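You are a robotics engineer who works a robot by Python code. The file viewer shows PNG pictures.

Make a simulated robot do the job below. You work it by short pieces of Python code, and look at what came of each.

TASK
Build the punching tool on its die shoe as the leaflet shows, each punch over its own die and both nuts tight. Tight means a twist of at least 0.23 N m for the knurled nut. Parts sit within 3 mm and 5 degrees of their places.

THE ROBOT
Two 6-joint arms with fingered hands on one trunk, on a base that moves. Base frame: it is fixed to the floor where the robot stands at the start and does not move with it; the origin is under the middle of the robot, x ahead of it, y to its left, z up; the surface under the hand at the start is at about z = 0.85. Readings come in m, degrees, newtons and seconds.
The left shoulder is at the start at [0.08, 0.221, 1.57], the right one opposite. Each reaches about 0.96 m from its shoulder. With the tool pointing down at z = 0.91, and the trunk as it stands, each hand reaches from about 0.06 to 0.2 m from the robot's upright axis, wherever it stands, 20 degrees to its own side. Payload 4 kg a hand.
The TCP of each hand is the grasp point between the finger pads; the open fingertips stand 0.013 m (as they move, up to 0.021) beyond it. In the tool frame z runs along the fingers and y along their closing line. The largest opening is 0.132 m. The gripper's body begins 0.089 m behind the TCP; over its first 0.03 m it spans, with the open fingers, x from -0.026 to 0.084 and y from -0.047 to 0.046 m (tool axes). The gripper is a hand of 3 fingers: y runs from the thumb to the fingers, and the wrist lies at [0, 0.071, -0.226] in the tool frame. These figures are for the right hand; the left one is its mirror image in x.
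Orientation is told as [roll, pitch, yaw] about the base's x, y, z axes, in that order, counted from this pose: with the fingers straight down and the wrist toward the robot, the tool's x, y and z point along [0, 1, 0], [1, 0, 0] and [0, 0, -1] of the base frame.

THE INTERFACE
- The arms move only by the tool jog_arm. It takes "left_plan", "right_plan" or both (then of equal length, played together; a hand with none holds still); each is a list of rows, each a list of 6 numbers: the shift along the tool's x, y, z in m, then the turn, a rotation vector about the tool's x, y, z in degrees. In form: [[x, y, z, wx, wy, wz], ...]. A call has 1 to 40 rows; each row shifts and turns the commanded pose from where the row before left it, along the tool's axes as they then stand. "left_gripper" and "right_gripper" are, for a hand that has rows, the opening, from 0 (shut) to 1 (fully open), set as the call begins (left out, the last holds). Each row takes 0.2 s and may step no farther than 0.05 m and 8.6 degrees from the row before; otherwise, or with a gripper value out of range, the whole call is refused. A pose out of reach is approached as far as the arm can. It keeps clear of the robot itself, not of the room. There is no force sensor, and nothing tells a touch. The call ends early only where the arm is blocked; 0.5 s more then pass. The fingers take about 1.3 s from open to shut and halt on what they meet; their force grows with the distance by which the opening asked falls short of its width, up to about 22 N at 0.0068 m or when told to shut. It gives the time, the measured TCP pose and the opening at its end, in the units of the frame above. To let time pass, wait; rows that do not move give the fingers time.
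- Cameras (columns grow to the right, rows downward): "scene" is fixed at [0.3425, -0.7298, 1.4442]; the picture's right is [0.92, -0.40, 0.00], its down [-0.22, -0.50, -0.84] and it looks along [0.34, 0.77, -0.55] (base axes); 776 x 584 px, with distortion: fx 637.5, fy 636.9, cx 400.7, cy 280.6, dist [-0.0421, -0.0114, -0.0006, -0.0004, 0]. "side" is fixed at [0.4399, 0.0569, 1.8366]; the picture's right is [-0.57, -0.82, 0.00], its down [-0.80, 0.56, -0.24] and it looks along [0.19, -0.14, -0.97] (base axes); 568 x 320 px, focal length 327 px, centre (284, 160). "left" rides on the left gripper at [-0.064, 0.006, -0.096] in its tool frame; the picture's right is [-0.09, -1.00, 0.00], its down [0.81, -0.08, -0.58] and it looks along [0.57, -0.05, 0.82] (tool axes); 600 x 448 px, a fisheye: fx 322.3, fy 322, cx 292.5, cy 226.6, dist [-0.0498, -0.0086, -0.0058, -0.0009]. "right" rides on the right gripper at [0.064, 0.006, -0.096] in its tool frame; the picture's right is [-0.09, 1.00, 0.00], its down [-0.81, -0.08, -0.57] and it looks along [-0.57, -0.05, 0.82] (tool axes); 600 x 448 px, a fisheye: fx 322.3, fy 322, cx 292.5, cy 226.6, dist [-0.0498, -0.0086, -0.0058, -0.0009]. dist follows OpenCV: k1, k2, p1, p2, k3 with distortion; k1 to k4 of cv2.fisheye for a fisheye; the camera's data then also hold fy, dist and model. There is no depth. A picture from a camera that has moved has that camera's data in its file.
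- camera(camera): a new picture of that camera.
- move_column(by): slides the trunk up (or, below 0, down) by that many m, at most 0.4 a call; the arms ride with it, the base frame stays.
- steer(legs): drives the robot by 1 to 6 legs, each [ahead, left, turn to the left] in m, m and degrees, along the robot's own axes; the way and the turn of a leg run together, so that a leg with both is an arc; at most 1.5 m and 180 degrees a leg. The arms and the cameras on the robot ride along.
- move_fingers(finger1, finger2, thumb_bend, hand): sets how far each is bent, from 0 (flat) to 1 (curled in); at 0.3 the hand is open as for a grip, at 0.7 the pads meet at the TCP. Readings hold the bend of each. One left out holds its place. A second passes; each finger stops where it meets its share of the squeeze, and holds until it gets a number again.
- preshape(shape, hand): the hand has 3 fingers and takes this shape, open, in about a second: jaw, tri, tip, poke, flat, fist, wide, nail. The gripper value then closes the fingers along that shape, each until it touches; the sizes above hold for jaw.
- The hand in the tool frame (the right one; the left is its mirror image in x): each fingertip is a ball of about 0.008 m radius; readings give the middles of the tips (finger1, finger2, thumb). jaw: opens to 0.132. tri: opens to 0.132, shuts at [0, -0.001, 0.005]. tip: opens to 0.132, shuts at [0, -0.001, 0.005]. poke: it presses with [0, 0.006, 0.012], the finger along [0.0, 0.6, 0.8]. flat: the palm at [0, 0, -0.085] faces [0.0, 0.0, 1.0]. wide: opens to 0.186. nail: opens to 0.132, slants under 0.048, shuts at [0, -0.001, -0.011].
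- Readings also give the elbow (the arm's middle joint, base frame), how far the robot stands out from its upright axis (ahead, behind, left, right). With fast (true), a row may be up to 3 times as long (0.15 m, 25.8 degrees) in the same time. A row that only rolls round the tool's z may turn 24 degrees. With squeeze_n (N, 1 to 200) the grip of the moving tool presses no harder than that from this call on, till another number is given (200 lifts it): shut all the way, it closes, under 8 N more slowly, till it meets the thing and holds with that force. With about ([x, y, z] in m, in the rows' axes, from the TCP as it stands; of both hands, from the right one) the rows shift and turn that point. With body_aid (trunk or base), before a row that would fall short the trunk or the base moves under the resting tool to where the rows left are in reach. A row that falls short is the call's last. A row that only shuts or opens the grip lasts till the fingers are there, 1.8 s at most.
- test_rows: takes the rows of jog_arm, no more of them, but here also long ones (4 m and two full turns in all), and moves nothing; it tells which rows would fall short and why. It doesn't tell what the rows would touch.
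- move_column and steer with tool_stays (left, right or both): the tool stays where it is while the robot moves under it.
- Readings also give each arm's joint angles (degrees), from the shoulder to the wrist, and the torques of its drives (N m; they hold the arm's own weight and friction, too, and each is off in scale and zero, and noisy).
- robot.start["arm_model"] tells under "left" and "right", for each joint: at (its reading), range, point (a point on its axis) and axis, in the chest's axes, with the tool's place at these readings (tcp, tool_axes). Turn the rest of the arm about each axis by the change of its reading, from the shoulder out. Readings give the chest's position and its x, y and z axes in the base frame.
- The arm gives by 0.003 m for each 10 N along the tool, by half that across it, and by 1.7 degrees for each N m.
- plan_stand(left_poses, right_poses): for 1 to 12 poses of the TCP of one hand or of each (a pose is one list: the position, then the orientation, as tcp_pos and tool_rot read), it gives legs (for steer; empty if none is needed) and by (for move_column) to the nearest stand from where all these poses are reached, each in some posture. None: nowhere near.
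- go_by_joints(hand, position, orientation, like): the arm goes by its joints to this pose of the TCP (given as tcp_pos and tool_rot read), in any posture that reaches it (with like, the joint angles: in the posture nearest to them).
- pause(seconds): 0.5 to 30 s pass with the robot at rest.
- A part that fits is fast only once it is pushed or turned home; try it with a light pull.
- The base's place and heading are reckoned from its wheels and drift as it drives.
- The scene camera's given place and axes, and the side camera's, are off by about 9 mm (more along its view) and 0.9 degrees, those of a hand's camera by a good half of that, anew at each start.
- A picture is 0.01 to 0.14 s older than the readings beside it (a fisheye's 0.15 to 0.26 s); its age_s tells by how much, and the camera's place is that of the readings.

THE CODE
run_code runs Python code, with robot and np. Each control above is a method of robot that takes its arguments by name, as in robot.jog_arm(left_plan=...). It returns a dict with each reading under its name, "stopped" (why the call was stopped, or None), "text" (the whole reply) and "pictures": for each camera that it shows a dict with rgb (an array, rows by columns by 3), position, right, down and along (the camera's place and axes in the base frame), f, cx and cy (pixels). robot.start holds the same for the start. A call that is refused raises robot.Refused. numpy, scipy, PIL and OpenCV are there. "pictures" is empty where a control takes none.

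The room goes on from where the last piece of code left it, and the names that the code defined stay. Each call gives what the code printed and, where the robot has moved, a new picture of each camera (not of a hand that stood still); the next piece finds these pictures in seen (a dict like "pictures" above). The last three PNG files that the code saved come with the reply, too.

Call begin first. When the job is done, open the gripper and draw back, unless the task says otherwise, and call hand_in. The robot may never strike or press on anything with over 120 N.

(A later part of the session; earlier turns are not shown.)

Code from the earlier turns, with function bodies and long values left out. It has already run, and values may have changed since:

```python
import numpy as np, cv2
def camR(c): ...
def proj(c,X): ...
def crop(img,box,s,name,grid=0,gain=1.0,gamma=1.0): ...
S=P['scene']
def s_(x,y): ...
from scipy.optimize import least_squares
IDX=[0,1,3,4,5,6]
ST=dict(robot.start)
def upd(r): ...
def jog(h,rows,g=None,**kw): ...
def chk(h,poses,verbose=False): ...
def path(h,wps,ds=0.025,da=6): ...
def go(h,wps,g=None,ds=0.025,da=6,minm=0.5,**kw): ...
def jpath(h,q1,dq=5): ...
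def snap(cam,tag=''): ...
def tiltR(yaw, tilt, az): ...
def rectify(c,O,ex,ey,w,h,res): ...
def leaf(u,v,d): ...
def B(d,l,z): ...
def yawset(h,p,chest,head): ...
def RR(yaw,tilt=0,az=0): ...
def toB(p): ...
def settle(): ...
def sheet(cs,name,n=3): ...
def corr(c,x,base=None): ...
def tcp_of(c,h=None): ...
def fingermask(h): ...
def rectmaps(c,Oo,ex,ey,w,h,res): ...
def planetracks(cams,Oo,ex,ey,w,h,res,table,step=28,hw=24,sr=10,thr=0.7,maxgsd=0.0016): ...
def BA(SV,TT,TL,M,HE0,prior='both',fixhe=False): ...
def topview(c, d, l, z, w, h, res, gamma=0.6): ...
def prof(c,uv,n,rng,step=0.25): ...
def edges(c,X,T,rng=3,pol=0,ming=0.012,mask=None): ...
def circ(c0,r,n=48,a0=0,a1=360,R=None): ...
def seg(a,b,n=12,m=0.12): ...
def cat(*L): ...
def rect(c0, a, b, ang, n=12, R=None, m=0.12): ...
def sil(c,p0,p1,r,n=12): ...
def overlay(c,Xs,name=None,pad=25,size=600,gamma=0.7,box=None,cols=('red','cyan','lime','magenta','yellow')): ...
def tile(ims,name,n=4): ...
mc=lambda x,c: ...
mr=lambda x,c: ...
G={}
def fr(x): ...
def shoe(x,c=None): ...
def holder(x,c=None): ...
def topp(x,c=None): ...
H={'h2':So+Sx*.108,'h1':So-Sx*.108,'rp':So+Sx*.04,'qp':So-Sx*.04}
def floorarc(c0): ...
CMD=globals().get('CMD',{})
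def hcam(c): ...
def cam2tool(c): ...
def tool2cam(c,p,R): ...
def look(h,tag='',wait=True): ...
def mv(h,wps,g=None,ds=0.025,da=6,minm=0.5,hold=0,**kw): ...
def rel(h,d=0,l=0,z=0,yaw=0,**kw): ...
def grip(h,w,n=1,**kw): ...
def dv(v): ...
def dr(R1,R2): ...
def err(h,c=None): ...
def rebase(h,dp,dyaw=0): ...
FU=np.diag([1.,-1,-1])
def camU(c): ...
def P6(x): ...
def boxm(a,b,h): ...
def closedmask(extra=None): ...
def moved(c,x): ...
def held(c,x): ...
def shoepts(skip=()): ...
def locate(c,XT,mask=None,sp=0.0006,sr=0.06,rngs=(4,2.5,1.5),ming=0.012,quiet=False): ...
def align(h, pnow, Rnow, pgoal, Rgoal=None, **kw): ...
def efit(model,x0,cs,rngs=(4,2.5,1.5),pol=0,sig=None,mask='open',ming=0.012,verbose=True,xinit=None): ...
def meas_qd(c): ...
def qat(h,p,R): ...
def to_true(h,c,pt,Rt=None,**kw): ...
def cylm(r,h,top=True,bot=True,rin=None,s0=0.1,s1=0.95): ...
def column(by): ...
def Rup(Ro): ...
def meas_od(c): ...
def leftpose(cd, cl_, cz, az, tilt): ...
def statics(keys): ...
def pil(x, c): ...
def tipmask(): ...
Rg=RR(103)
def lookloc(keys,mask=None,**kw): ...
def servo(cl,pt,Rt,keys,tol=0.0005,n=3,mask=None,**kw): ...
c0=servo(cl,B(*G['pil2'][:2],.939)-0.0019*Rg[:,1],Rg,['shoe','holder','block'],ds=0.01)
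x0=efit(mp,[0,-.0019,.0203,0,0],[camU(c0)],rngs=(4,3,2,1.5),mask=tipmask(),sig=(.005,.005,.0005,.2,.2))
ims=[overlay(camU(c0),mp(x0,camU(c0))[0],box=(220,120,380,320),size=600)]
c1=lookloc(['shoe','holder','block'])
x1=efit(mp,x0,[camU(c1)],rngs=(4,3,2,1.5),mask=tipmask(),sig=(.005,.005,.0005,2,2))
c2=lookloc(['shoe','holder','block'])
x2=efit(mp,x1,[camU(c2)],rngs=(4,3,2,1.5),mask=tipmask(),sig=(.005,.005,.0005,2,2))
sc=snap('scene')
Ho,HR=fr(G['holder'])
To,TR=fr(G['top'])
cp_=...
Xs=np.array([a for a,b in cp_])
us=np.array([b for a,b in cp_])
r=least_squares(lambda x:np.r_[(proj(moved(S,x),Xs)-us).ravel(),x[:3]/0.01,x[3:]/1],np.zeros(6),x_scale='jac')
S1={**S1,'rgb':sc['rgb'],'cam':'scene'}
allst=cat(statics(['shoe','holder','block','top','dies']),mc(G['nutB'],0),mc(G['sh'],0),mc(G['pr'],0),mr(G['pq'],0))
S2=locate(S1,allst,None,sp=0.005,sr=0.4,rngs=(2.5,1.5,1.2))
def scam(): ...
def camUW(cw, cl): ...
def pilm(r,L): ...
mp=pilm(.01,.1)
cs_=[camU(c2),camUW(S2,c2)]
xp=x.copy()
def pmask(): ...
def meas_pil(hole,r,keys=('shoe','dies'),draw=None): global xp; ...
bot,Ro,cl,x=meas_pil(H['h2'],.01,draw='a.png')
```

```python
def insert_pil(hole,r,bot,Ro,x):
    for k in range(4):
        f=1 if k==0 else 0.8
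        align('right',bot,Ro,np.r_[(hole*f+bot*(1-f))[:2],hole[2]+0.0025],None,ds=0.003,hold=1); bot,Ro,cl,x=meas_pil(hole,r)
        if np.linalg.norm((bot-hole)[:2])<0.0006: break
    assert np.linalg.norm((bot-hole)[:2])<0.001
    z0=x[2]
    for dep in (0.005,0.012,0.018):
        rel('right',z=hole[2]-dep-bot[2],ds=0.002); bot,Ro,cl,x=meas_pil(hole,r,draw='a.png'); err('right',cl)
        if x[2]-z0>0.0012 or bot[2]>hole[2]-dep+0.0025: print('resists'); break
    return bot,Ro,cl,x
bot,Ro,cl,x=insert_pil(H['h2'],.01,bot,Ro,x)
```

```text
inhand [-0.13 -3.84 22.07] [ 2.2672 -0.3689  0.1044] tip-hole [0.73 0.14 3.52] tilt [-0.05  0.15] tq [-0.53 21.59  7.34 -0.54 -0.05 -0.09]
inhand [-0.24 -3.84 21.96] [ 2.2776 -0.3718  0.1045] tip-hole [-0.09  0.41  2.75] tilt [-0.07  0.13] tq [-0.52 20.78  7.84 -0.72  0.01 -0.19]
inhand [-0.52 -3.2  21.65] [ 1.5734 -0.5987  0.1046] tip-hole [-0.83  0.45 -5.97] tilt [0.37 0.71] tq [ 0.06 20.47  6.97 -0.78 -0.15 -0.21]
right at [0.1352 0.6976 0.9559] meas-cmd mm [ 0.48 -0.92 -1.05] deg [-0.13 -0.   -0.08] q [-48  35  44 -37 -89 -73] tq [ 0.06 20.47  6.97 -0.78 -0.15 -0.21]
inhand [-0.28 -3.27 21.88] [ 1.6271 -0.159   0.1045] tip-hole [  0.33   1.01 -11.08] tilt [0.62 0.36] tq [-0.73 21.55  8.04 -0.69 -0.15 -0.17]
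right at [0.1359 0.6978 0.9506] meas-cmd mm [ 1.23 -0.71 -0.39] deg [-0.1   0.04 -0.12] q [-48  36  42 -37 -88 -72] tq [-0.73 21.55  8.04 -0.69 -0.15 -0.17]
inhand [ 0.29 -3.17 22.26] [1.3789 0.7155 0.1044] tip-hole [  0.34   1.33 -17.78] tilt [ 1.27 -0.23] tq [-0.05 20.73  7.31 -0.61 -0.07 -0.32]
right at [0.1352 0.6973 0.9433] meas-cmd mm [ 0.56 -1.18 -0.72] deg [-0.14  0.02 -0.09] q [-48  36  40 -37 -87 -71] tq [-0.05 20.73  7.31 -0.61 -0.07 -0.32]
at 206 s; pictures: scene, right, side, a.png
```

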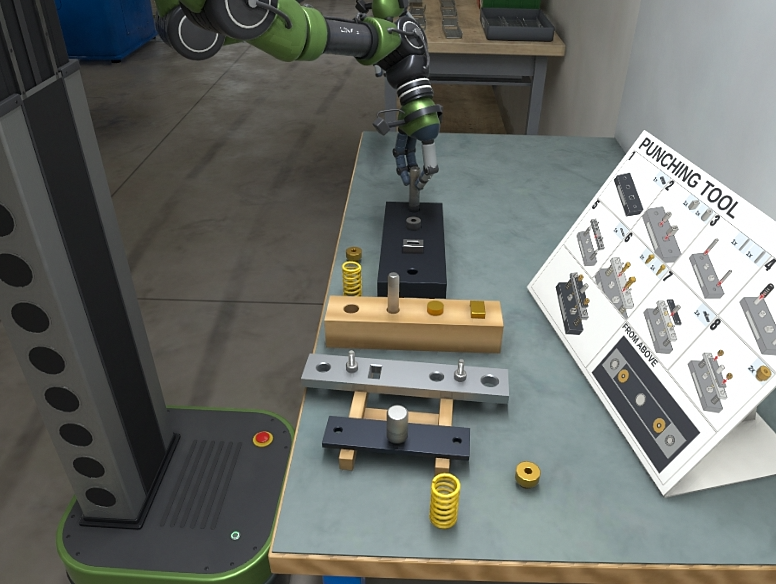

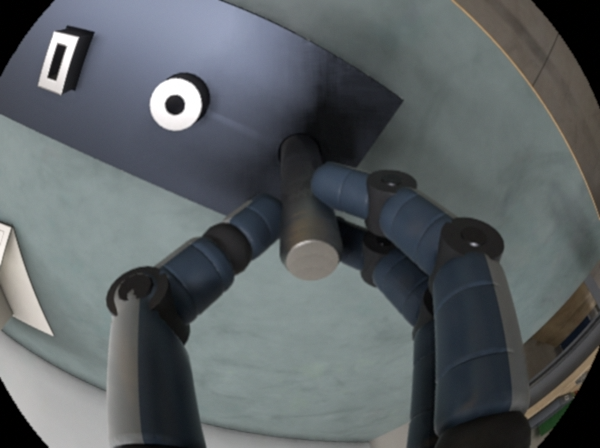

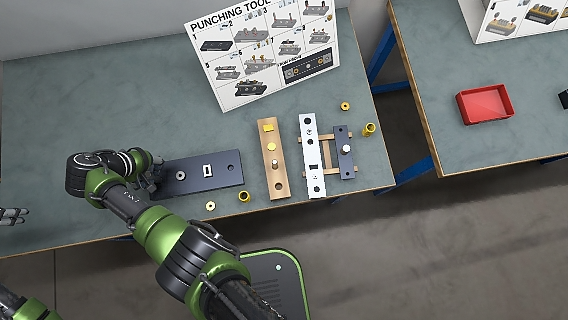

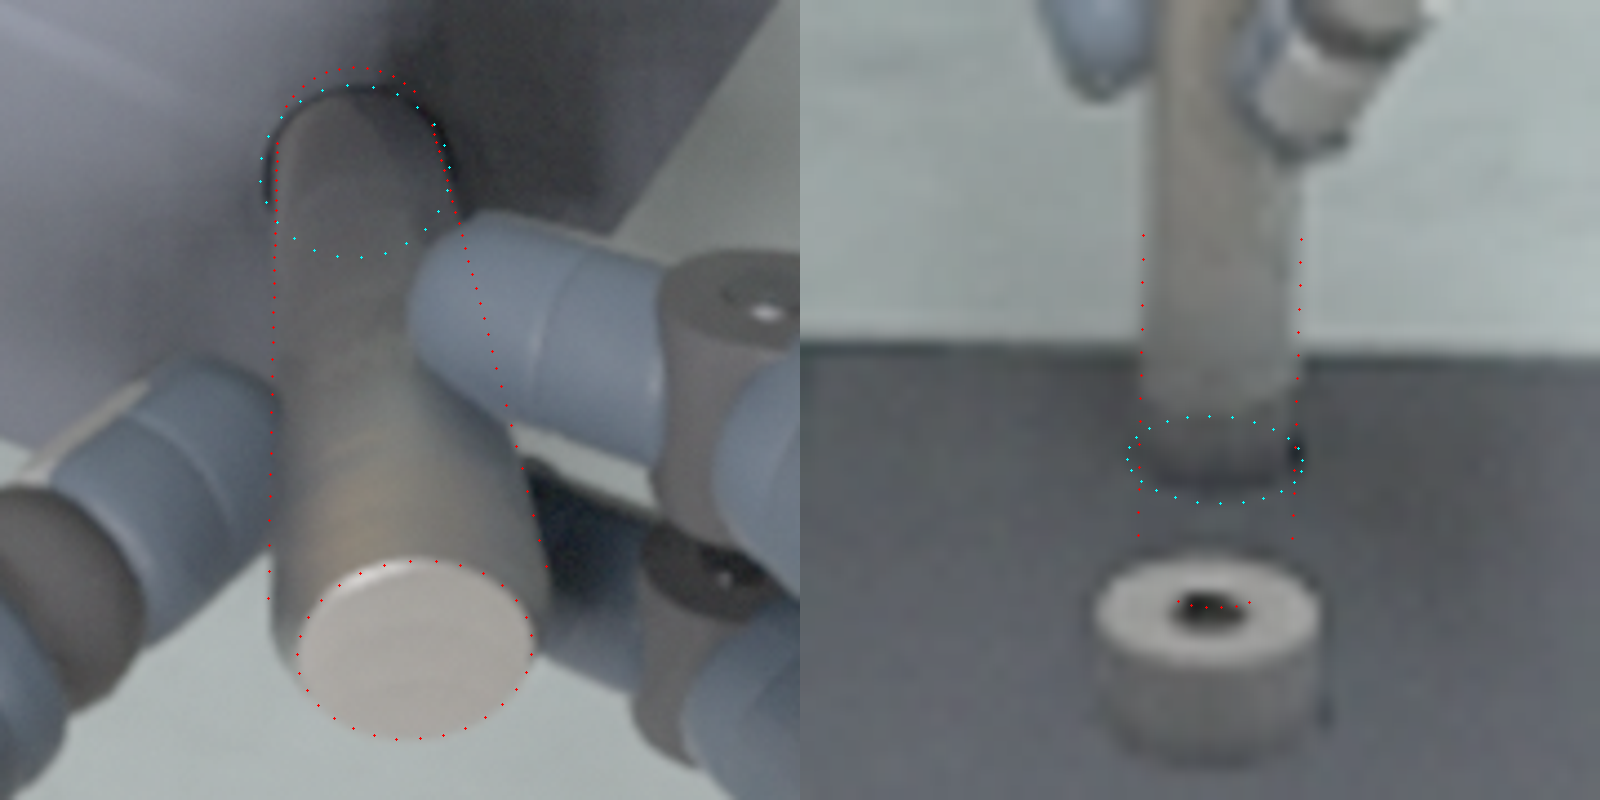

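```python
for k in range(3):
    zb=bot[2]; rel('right',z=-0.0025,ds=0.0015,hold=1); bot,Ro,cl,x=meas_pil(H['h2'],.01); err('right',cl)
    if zb-bot[2]<0.001: break
```

```text
inhand [-0.27 -3.12 21.85] [ 1.3977 -0.0913  0.1045] tip-hole [ -0.1    0.96 -21.05] tilt [0.83 0.45] tq [-0.81 20.65  7.91 -0.65 -0.16 -0.18]
right at [0.1356 0.6975 0.9406] meas-cmd mm [ 0.88 -1.03 -0.95] deg [-0.11  0.06 -0.11] q [-48  37  39 -37 -86 -71] tq [-0.81 20.65  7.91 -0.65 -0.16 -0.18]
inhand [-0.38 -3.15 22.15] [ 1.4592 -0.3234  0.1044] tip-hole [  0.06   0.98 -21.66] tilt [0.64 0.59] tq [ 0.   19.19  6.1  -0.51 -0.03 -0.14]
right at [0.1359 0.6978 0.9396] meas-cmd mm [ 1.21 -0.73  0.56] deg [-0.12  0.04 -0.12] q [-48  37  38 -37 -86 -70] tq [ 0.   19.19  6.1  -0.51 -0.03 -0.14]
at 209 s; pictures: scene, right, side
```

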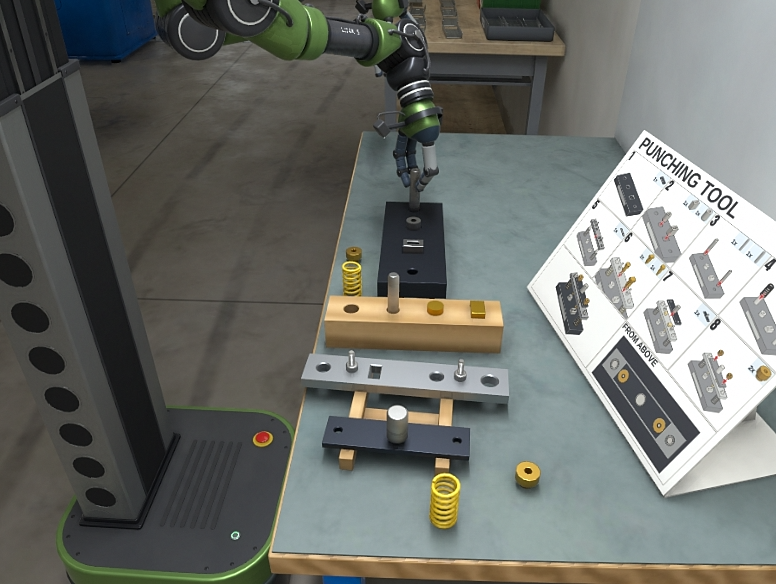

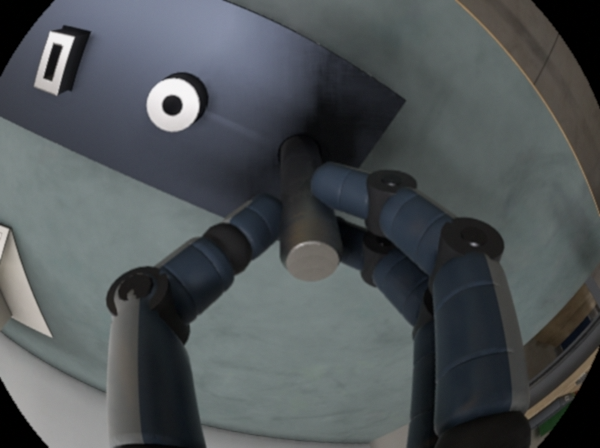

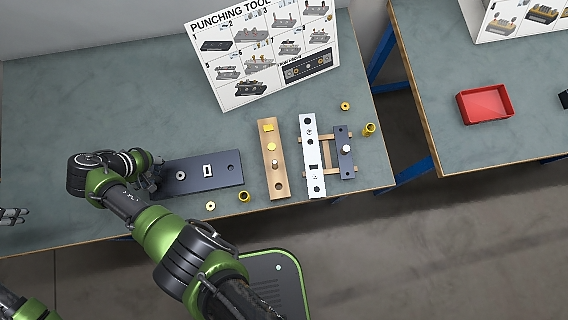

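```python
rel('right',z=-0.0015,ds=0.0015,hold=1); bot,Ro,cl,x=meas_pil(H['h2'],.01); err('right',cl)
rel('right',z=0.002,ds=0.002); grip('right',0.042,n=2); rel('right',z=0.06,ds=0.012); va=lookloc(['shoe','dies'])
xa=efit(pil,[*toB(H['h2'])[:2],.9617,.0099,.0079,*toB(H['h2'])[:2]],[va,scam()],mask=[tipmask(),None],sig=(1,1,1,1e-5,1e-5,5e-4,5e-4)); print(xa,toB(H['h2']))
overlay(va,pil(xa,va)[0],'a.png',size=700)
Rg=RR(103); P1=B(*G['pil1'][:3])
mv('right',[(B(.12,.55,1.02),RR(120)),(P1+[0,0,.05]-0.0024*Rg[:,1],Rg),(P1+[0,0,.03]-0.0024*Rg[:,1],Rg)],g=0.04/0.132); cl=lookloc(['shoe','holder','block']); err('right',cl)
overlay(cl,[pil(G['pil1'],cl)[0]],'b.png',size=700,pad=40)
```

```text
inhand [-0.56 -3.19 22.24] [ 1.6423 -0.6689  0.1044] tip-hole [  0.01   0.61 -21.81] tilt [0.36 0.71] tq [ 0.86 18.23  5.81 -0.28  0.16 -0.13]
right at [0.136  0.6978 0.9394] meas-cmd mm [ 1.28 -0.7   1.8 ] deg [-0.05 -0.02 -0.16] q [-48  37  38 -37 -86 -70] tq [ 0.86 18.23  5.81 -0.28  0.16 -0.13]
grip 0.0431 [0.57, 0.58, 0.57] [[0.0128, 0.0284, 0.0052], [-0.0118, 0.0295, 0.0051], [0.0001, -0.0292, 0.0039]]
   locate n 186 med px 0.17 shift [-0.46  0.48  0.45] [0.   0.01 0.01]
   n [47, 58] med 0.19
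[0.1337 0.7    0.9621 0.0099 0.0079 0.1337 0.7002] [0.1337 0.7    0.8791]
   locate n 272 med px 0.19 shift [-0.67  0.39 -0.67] [ 0.02 -0.   -0.02]
right at [0.1133 0.3484 0.9903] meas-cmd mm [ 1.07 -0.39  0.95] deg [-0.35  0.02  0.1 ] q [-15   2  97 -41 -98 -95] tq [ 0.28 10.1   6.86 -0.56  0.29 -0.07]
at 219 s; pictures: scene, right, side, a.png, b.png
```

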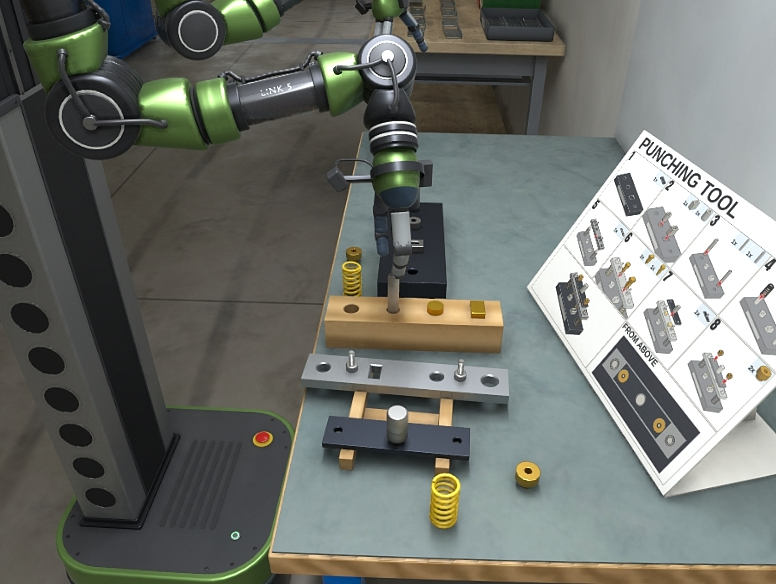

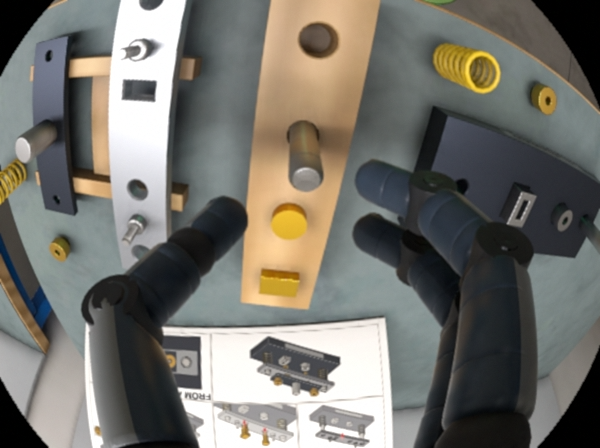

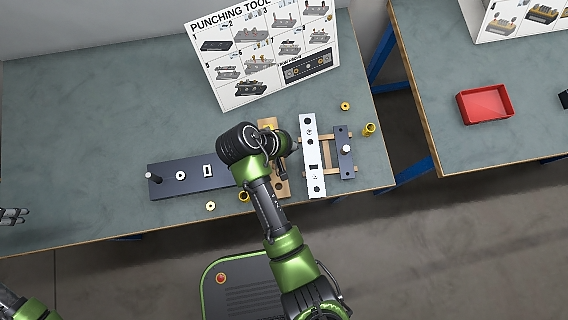

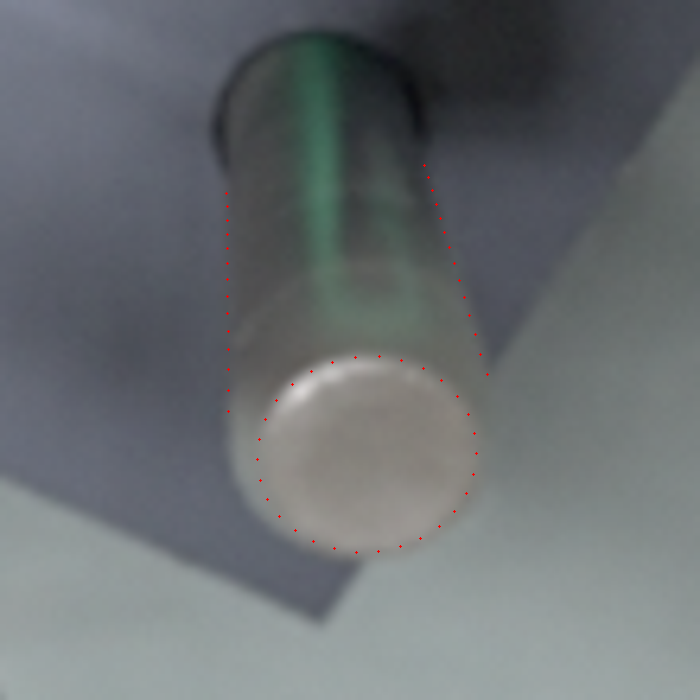

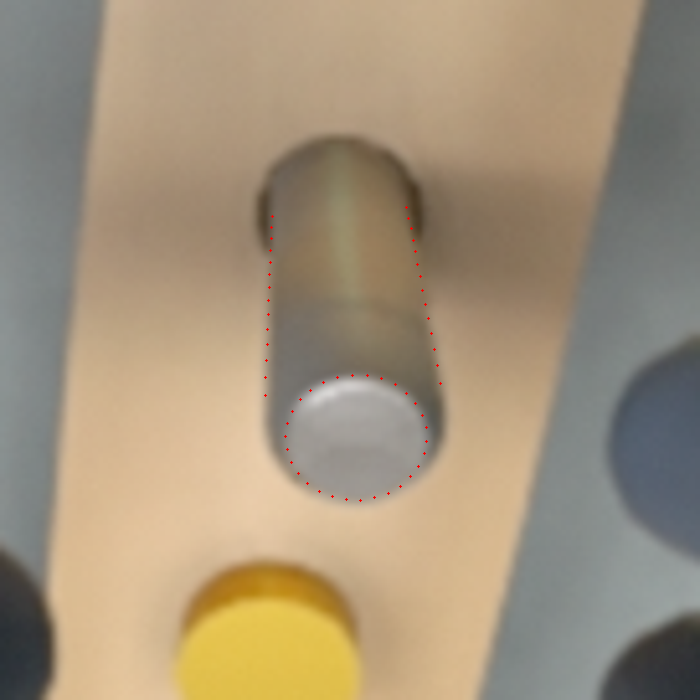

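```python
G['P2']=xa
c0=servo(cl,B(*G['pil1'][:2],.939)-0.003*Rg[:,1],Rg,['shoe','holder','block'],ds=0.01); err('right',c0)
def pilm0(r,s1):
    def m(x,c):
        o,R=P6([*x[:5],0]); a=R[:,2]; return cat(circ(o,r-.002,30,R=R),sil(c,o-a*0.006,o-a*s1,r,24))
    return m
mp=pilm0(.008,.055)
x0=efit(mp,[0,-.003,.0203,0,0],[camU(c0)],rngs=(4,3,2,1.5),mask=tipmask(),sig=(.005,.005,.0005,.2,.2)); print(np.round(x0[:3]*1000,2),x0[3:])
ims=[overlay(camU(c0),mp(x0,camU(c0))[0],box=(220,80,380,320),size=600)]
assert np.hypot(x0[0],x0[1]+.003)<0.002
grip('right',0.023); grip('right',0,squeeze_n=15); c1=lookloc(['shoe','holder','block']); err('right',c1)
x1=efit(mp,x0,[camU(c1)],rngs=(5,3,2,1.5),mask=tipmask(),sig=(.005,.005,.0005,2,1)); print(np.round(x1[:3]*1000,2),x1[3:])
ims.append(overlay(camU(c1),mp(x1,camU(c1))[0],box=(220,80,380,320),size=600))
rel('right',z=0.065,ds=0.006); c2=lookloc(['shoe','holder','block']); err('right',c2); print(ST['right_grip_width'])
mp=pilm(.008,.1); cs_=[camU(c2),camUW(scam(),c2)]
x=efit(mp,[*x1,.1045],cs_,rngs=(4,3,2,1.5),mask=[tipmask(),None],sig=(.005,.005,.0005,2,2,.002)); print(np.round(x[:3]*1000,2),x[3:])
ims.append(overlay(cs_[0],mp(x,cs_[0])[0],box=(220,80,380,320),size=600)); tile(ims,'a.png',3); overlay(cs_[1],mp(x,cs_[1])[0],'b.png')
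```

```text
servo [-1.05 -1.25 -0.36]
  servo [-0.1   0.3   0.01]
right at [0.1123 0.3485 0.939 ] meas-cmd mm [-0.07 -1.35  0.6 ] deg [-0.19  0.13 -0.26] q [-14   3  89 -40 -92 -90] tq [-0.12 10.06  7.24 -0.66  0.14 -0.13]
   n [76] med 0.2
[-0.33 -2.7  20.36] [0.0954 0.0671]
grip 0.0223 [0.63, 0.63, 0.63] [[0.0119, 0.02, 0.0066], [-0.0121, 0.0202, 0.0051], [0.0002, -0.0211, 0.0036]]
grip 0.0069 [0.69, 0.68, 0.69] [[0.0119, 0.0117, 0.0046], [-0.0118, 0.0126, 0.0046], [-0.0001, -0.0097, 0.0024]]
   locate n 213 med px 0.24 shift [-0.67 -0.47 -0.15] [ 0.01  0.03 -0.05]
right at [0.1123 0.3485 0.9385] meas-cmd mm [-0.08 -1.31  0.12] deg [-0.18  0.13 -0.28] q [-14   3  89 -40 -92 -89] tq [ 0.24 10.89  8.23 -0.7   0.2  -0.12]
   n [23] med 0.93
[-1.4 -4.7 20.4] [1.3694 0.0329]
   locate n 293 med px 0.18 shift [-0.34  0.39  0.06] [ 0.01 -0.01 -0.06]
right at [0.1127 0.3474 1.0042] meas-cmd mm [ 0.3  -2.48  0.78] deg [-0.24  0.12 -0.26] q [ -14    3  100  -41 -100  -97] tq [-0.17 11.03  7.56 -0.68  0.26 -0.08]
0.0063
   n [58, 34] med 0.19
[-1.52 -6.26 20.73] [ 3.7554 -0.6121  0.1028]
at 228 s; pictures: scene, right, side, a.png, b.png
```

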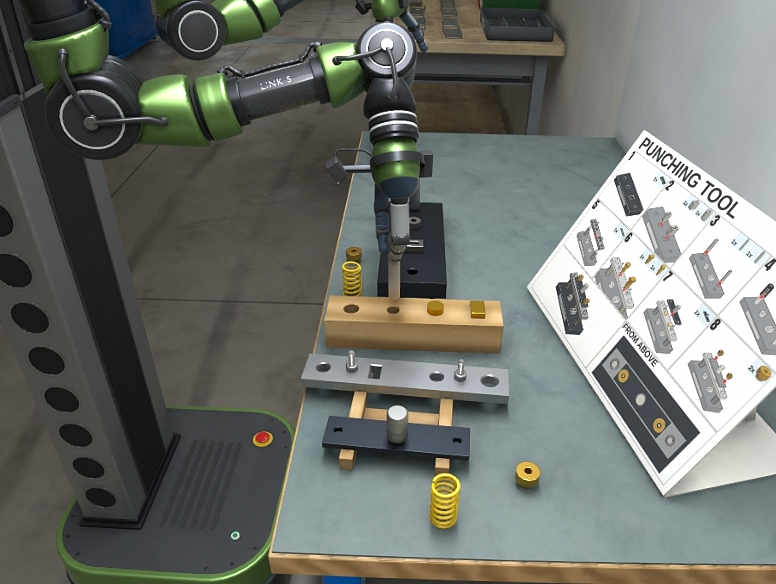

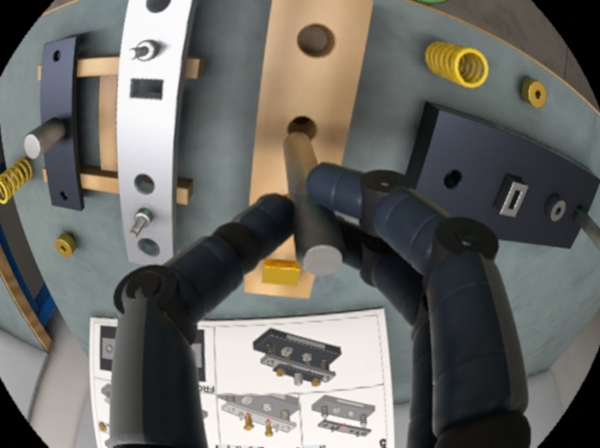

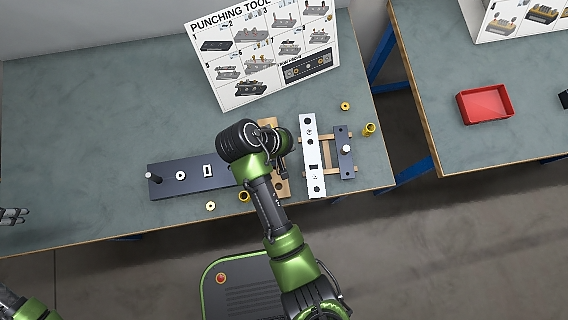

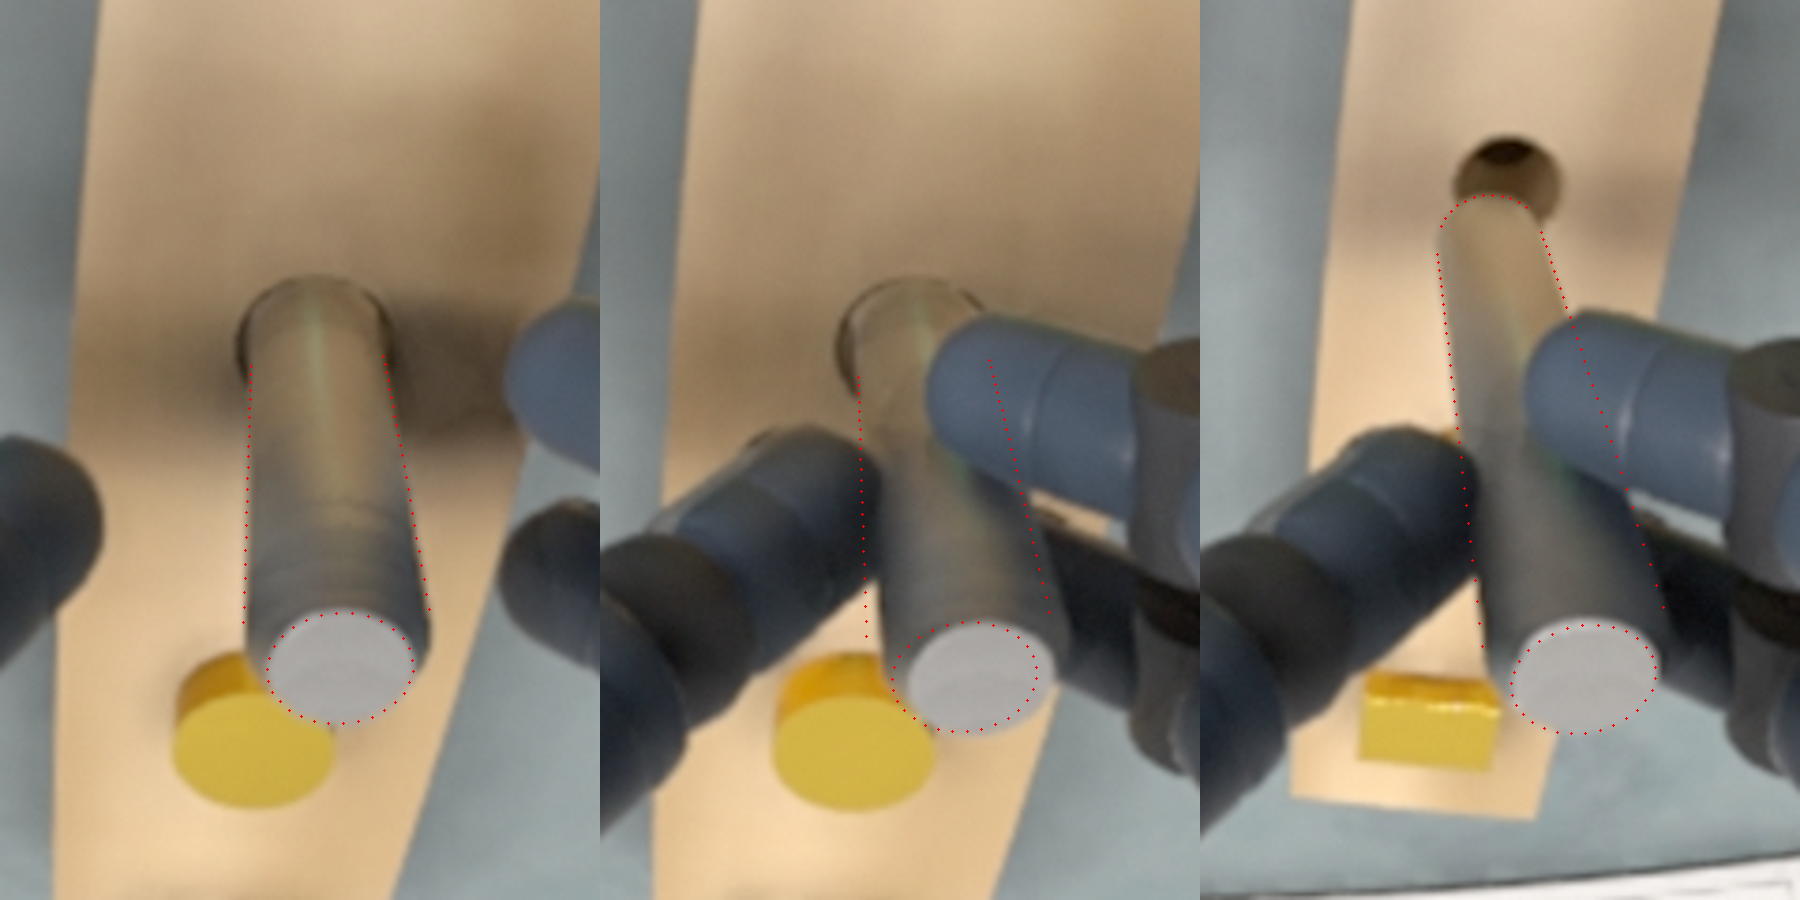

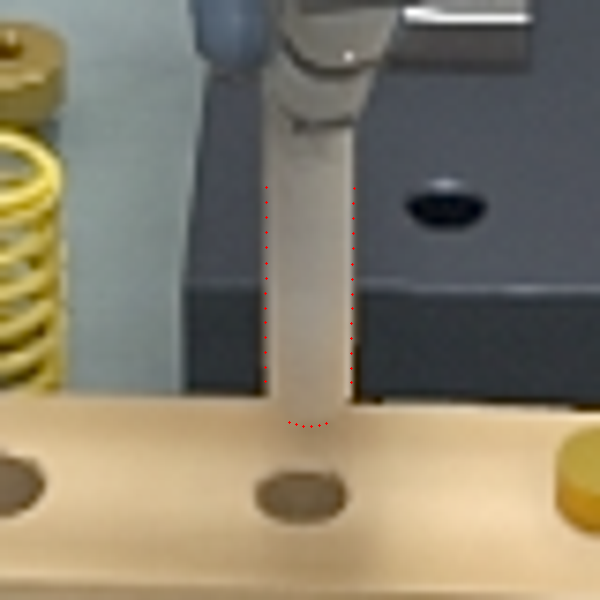

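```python
xp=x.copy(); xp[5]=0.104
mv('right',[(B(.115,.37,1.015),RR(105),0.015),(B(.135,.48,1.01),RR(110)),(H['h1']+[0,0,.083+.025],RR(110),0.015)],ds=0.025)
bot,Ro,cl,x=meas_pil(H['h1'],.008); err('right',cl); xp=x.copy()
align('right',bot,Ro,H['h1']+[0,0,.008],Rup(Ro),ds=0.005); bot,Ro,cl,x=meas_pil(H['h1'],.008,draw='a.png'); err('right',cl)
```

```text
inhand [-1.01 -6.28 21.06] [ 3.8178 -0.1749  0.1039] tip-hole [ 2.49 -2.84 26.03] tilt [-3.89 -1.15] tq [ 0.   14.17  8.3  -0.72  0.16 -0.12]
right at [0.1378 0.4819 0.9878] meas-cmd mm [ 1.57 -2.13  0.66] deg [-0.24 -0.03 -0.41] q [ -30   13   84  -40 -102  -86] tq [ 0.   14.17  8.3  -0.72  0.16 -0.12]
inhand [-0.42 -5.48 21.26] [2.7738 0.3098 0.1039] tip-hole [0.51 0.98 8.27] tilt [ 1.3  -0.44] tq [-0.09 14.05  7.97 -0.67  0.06 -0.1 ]
right at [0.1372 0.4787 0.9696] meas-cmd mm [ 1.73 -2.51  0.51] deg [-0.1  -0.34 -0.09] q [-28  12  83 -36 -98 -86] tq [-0.09 14.05  7.97 -0.67  0.06 -0.1 ]
at 233 s; pictures: scene, right, side, a.png
```

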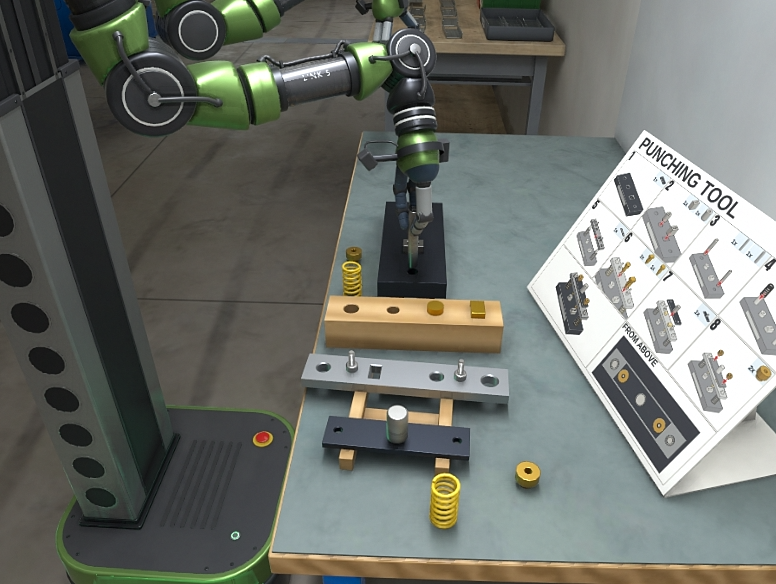

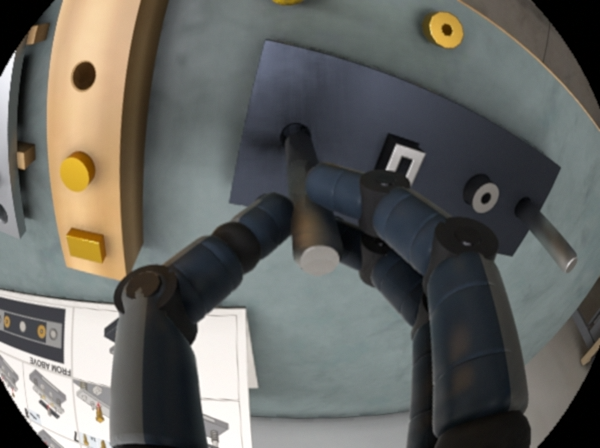

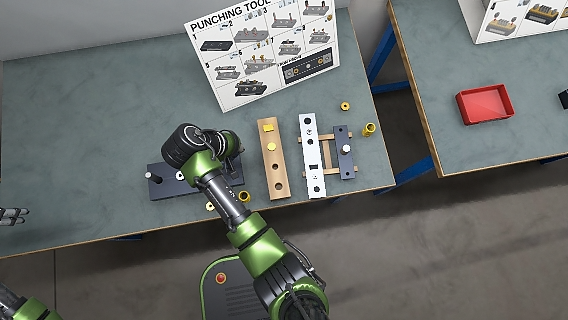

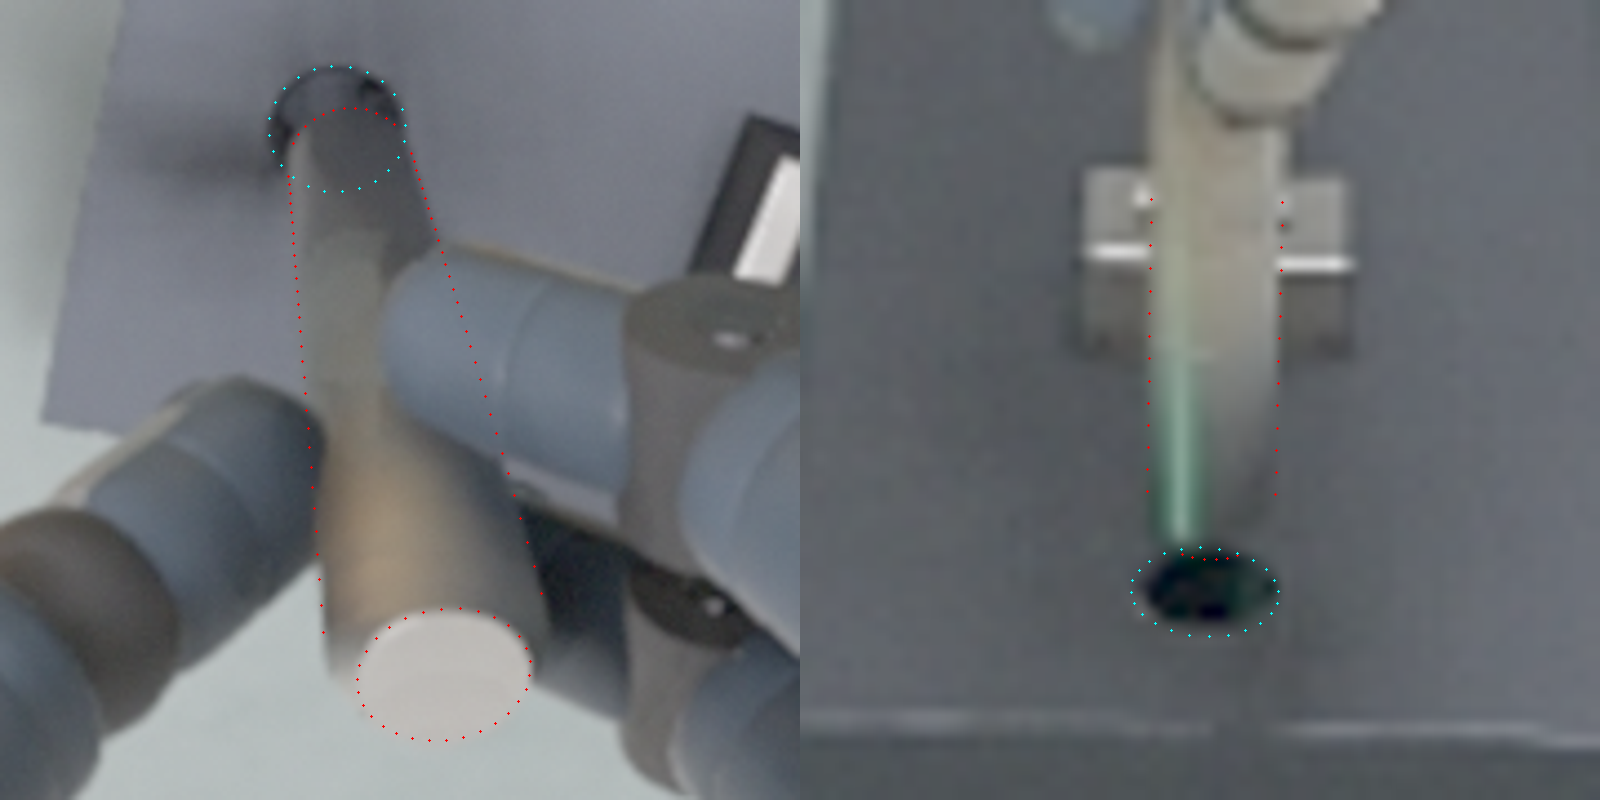

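```python
xp=x.copy()
align('right',bot,Ro,H['h1']+[0,0,.006],Rup(Ro),ds=0.005); bot,Ro,cl,x=meas_pil(H['h1'],.008); xp=x.copy()
bot,Ro,cl,x=insert_pil(H['h1'],.008,bot,Ro,x)
if bot[2]<H['h1'][2]-0.015:
    for k in range(4):
        zb=bot[2]; rel('right',z=-0.0025,ds=0.0015,hold=1); bot,Ro,cl,x=meas_pil(H['h1'],.008); err('right',cl)
        if zb-bot[2]<0.0008: break
    print('top z',bot[2]+x[5])
```

```text
inhand [-0.13 -5.48 21.31] [2.7922 0.4696 0.1038] tip-hole [-0.37  0.27  4.97] tilt [0.08 0.09] tq [-0.4  13.94  7.55 -0.55  0.09 -0.1 ]
inhand [-0.13 -5.46 21.42] [2.758  0.3506 0.1038] tip-hole [-1.4  -0.28  2.86] tilt [0.04 0.26] tq [-0.61 14.37  7.78 -0.65  0.02 -0.2 ]
inhand [-0.01 -5.46 21.47] [2.7509 0.385  0.1037] tip-hole [-0.25 -0.44  3.12] tilt [0.02 0.27] tq [-0.59 14.5   8.01 -0.65  0.11 -0.17]
inhand [-0.37 -5.44 21.21] [ 2.765  -0.3614  0.1038] tip-hole [-1.12 -0.34 -5.21] tilt [-0.21  0.97] tq [-0.1  13.58  7.69 -0.51  0.11 -0.18]
right at [0.1378 0.4797 0.9563] meas-cmd mm [ 0.8  -2.36  0.27] deg [-0.09 -0.01 -0.08] q [-28  13  80 -37 -97 -85] tq [-0.1  13.58  7.69 -0.51  0.11 -0.18]
inhand [-0.03 -5.45 21.5 ] [2.7992 1.4855 0.1038] tip-hole [  1.05   0.03 -11.97] tilt [ 0.37 -0.87] tq [-0.08 13.97  7.36 -0.71 -0.05 -0.23]
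right at [0.137  0.4791 0.9492] meas-cmd mm [-0.02 -2.93 -0.01] deg [-0.1  -0.1  -0.13] q [-28  13  78 -37 -96 -84] tq [-0.08 13.97  7.36 -0.71 -0.05 -0.23]
inhand [ 0.15 -4.97 21.69] [2.3876 2.1234 0.1037] tip-hole [  2.58   0.67 -17.67] tilt [ 1.01 -1.25] tq [-0.24 13.26  7.48 -0.56  0.11 -0.15]
right at [0.1378 0.4792 0.9432] meas-cmd mm [ 0.8  -2.91  0.05] deg [-0.06 -0.02 -0.06] q [-28  13  77 -37 -95 -84] tq [-0.24 13.26  7.48 -0.56  0.11 -0.15]
inhand [-0.14 -4.86 21.35] [2.1017 0.9788 0.1038] tip-hole [  0.64   0.09 -20.24] tilt [ 0.84 -0.09] tq [-0.04 14.39  8.15 -0.59  0.05 -0.16]
right at [0.1377 0.4789 0.9411] meas-cmd mm [ 0.67 -3.2   0.45] deg [-0.12 -0.03 -0.1 ] q [-28  13  77 -37 -95 -84] tq [-0.04 14.39  8.15 -0.59  0.05 -0.16]
inhand [-0.21 -4.79 21.36] [1.9251 0.8585 0.1038] tip-hole [  0.58   0.03 -21.82] tilt [1.02 0.08] tq [-0.03 13.83  6.98 -0.55  0.05 -0.14]
right at [0.1379 0.4785 0.9395] meas-cmd mm [ 0.83 -3.54  1.35] deg [-0.06 -0.04 -0.07] q [-28  13  76 -37 -95 -83] tq [-0.03 13.83  6.98 -0.55  0.05 -0.14]
inhand [-0.52 -5.18 21.45] [2.2046 0.5041 0.1038] tip-hole [  0.68   0.11 -22.14] tilt [0.67 0.24] tq [-0.28 10.17  4.23 -0.27  0.19 -0.17]
right at [0.1381 0.4788 0.9391] meas-cmd mm [ 1.07 -3.26  3.43] deg [-0.03 -0.12 -0.07] q [-28  13  76 -37 -95 -83] tq [-0.28 10.17  4.23 -0.27  0.19 -0.17]
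top z 0.9607848653353454
at 246 s; pictures: scene, right, side, a.png
```

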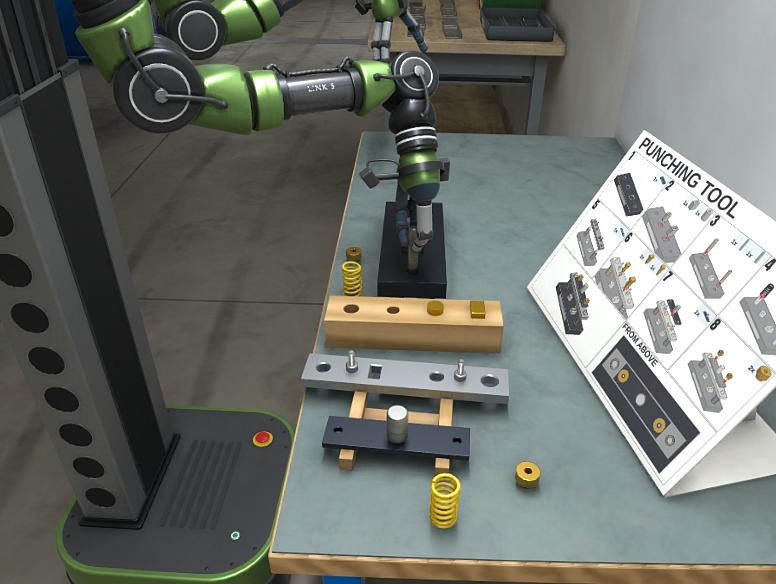

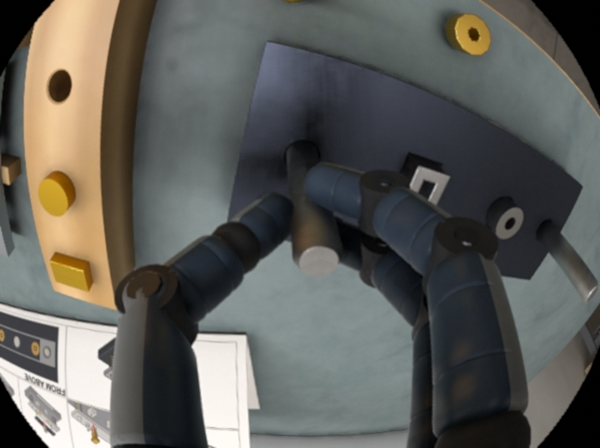

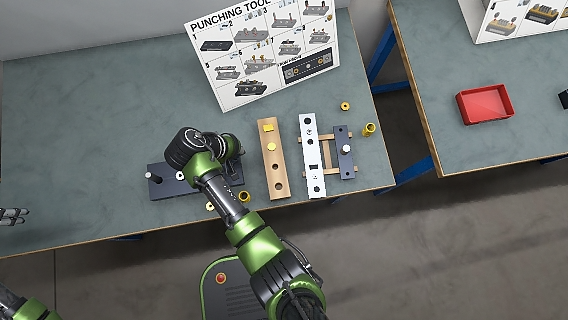

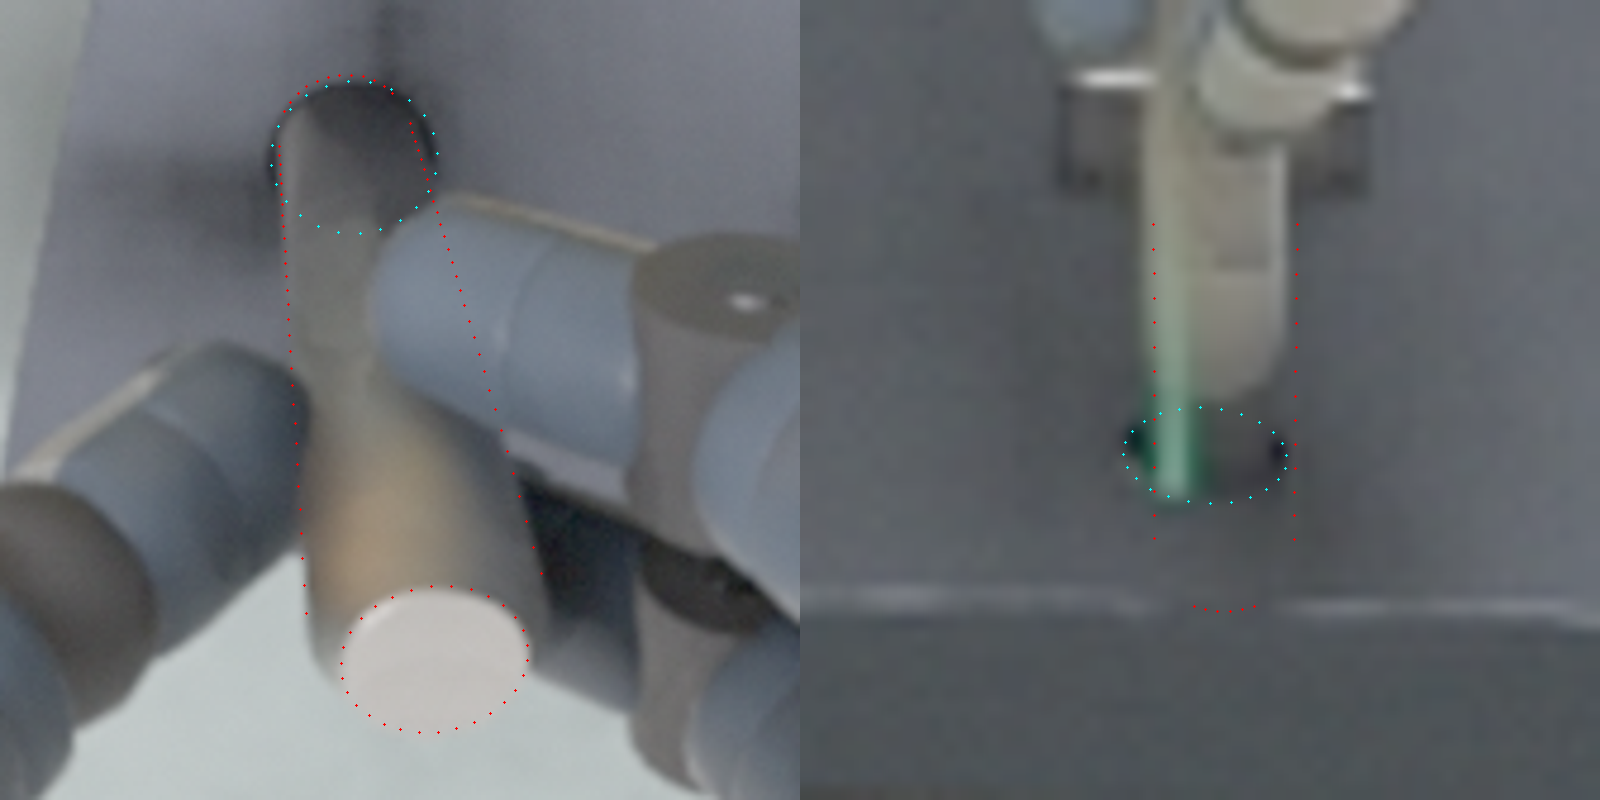

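```python
rel('right',z=0.0025,ds=0.0025); grip('right',0.042,n=2); rel('right',z=0.06,ds=0.012); va=lookloc(['shoe','dies','block']); CMD['right']=cam2tool(va)
mv('right',[(B(.12,.44,1.0),RR(165))],g=1); vb=lookloc(['shoe','dies'],fingermask('right'))
sc=scam()
G['P1']=efit(pil,[*toB(H['h1'])[:2],.9617,.0079,.006,*toB(H['h1'])[:2]],[va,vb,sc],mask=[closedmask(),fingermask('right'),None],sig=(1,1,1,1e-5,1e-5,5e-4,5e-4)); print(G['P1'],toB(H['h1']))
ims=[overlay(v,pil(G['P1'],v)[0],size=500) for v in (va,vb)]
SA=B(.0404,.4559,.9015); Rg=RR(103)
mv('right',[(B(.05,.455,1.0),RR(115)),(SA+[0,0,.04],Rg,0.015)],g=0.05/0.132); cl=lookloc(['shoe','dies','block']); err('right',cl)
ims.append(overlay(cl,[circ(SA,.016)[0],circ(SA-[0,0,.05],.016)[0]],size=500)); tile(ims,'a.png',3)
```

```text
grip 0.0422 [0.57, 0.57, 0.57] [[0.0127, 0.029, 0.0045], [-0.012, 0.0296, 0.0045], [0.0, -0.0293, 0.0038]]
   locate n 243 med px 0.1 shift [-0.25  0.28  0.19] [-0.01  0.01 -0.  ]
   locate n 250 med px 0.14 shift [ 0.02 -0.08  0.42] [ 0.   -0.01  0.02]
   n [40, 56, 58] med 0.29
[0.1367 0.4843 0.9611 0.0079 0.006  0.1364 0.4842] [0.1363 0.484  0.8791]
   locate n 151 med px 0.16 shift [-0.45 -0.09 -0.6 ] [ 0.02 -0.01 -0.03]
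right at [0.0396 0.4552 0.9418] meas-cmd mm [-0.76 -0.69  0.26] deg [-0.06 -0.15 -0.2 ] q [ -34   -1   93  -39 -105  -75] tq [-0.11  9.94  6.88 -0.65 -0.01 -0.14]
at 256 s; pictures: scene, right, side, a.png
```

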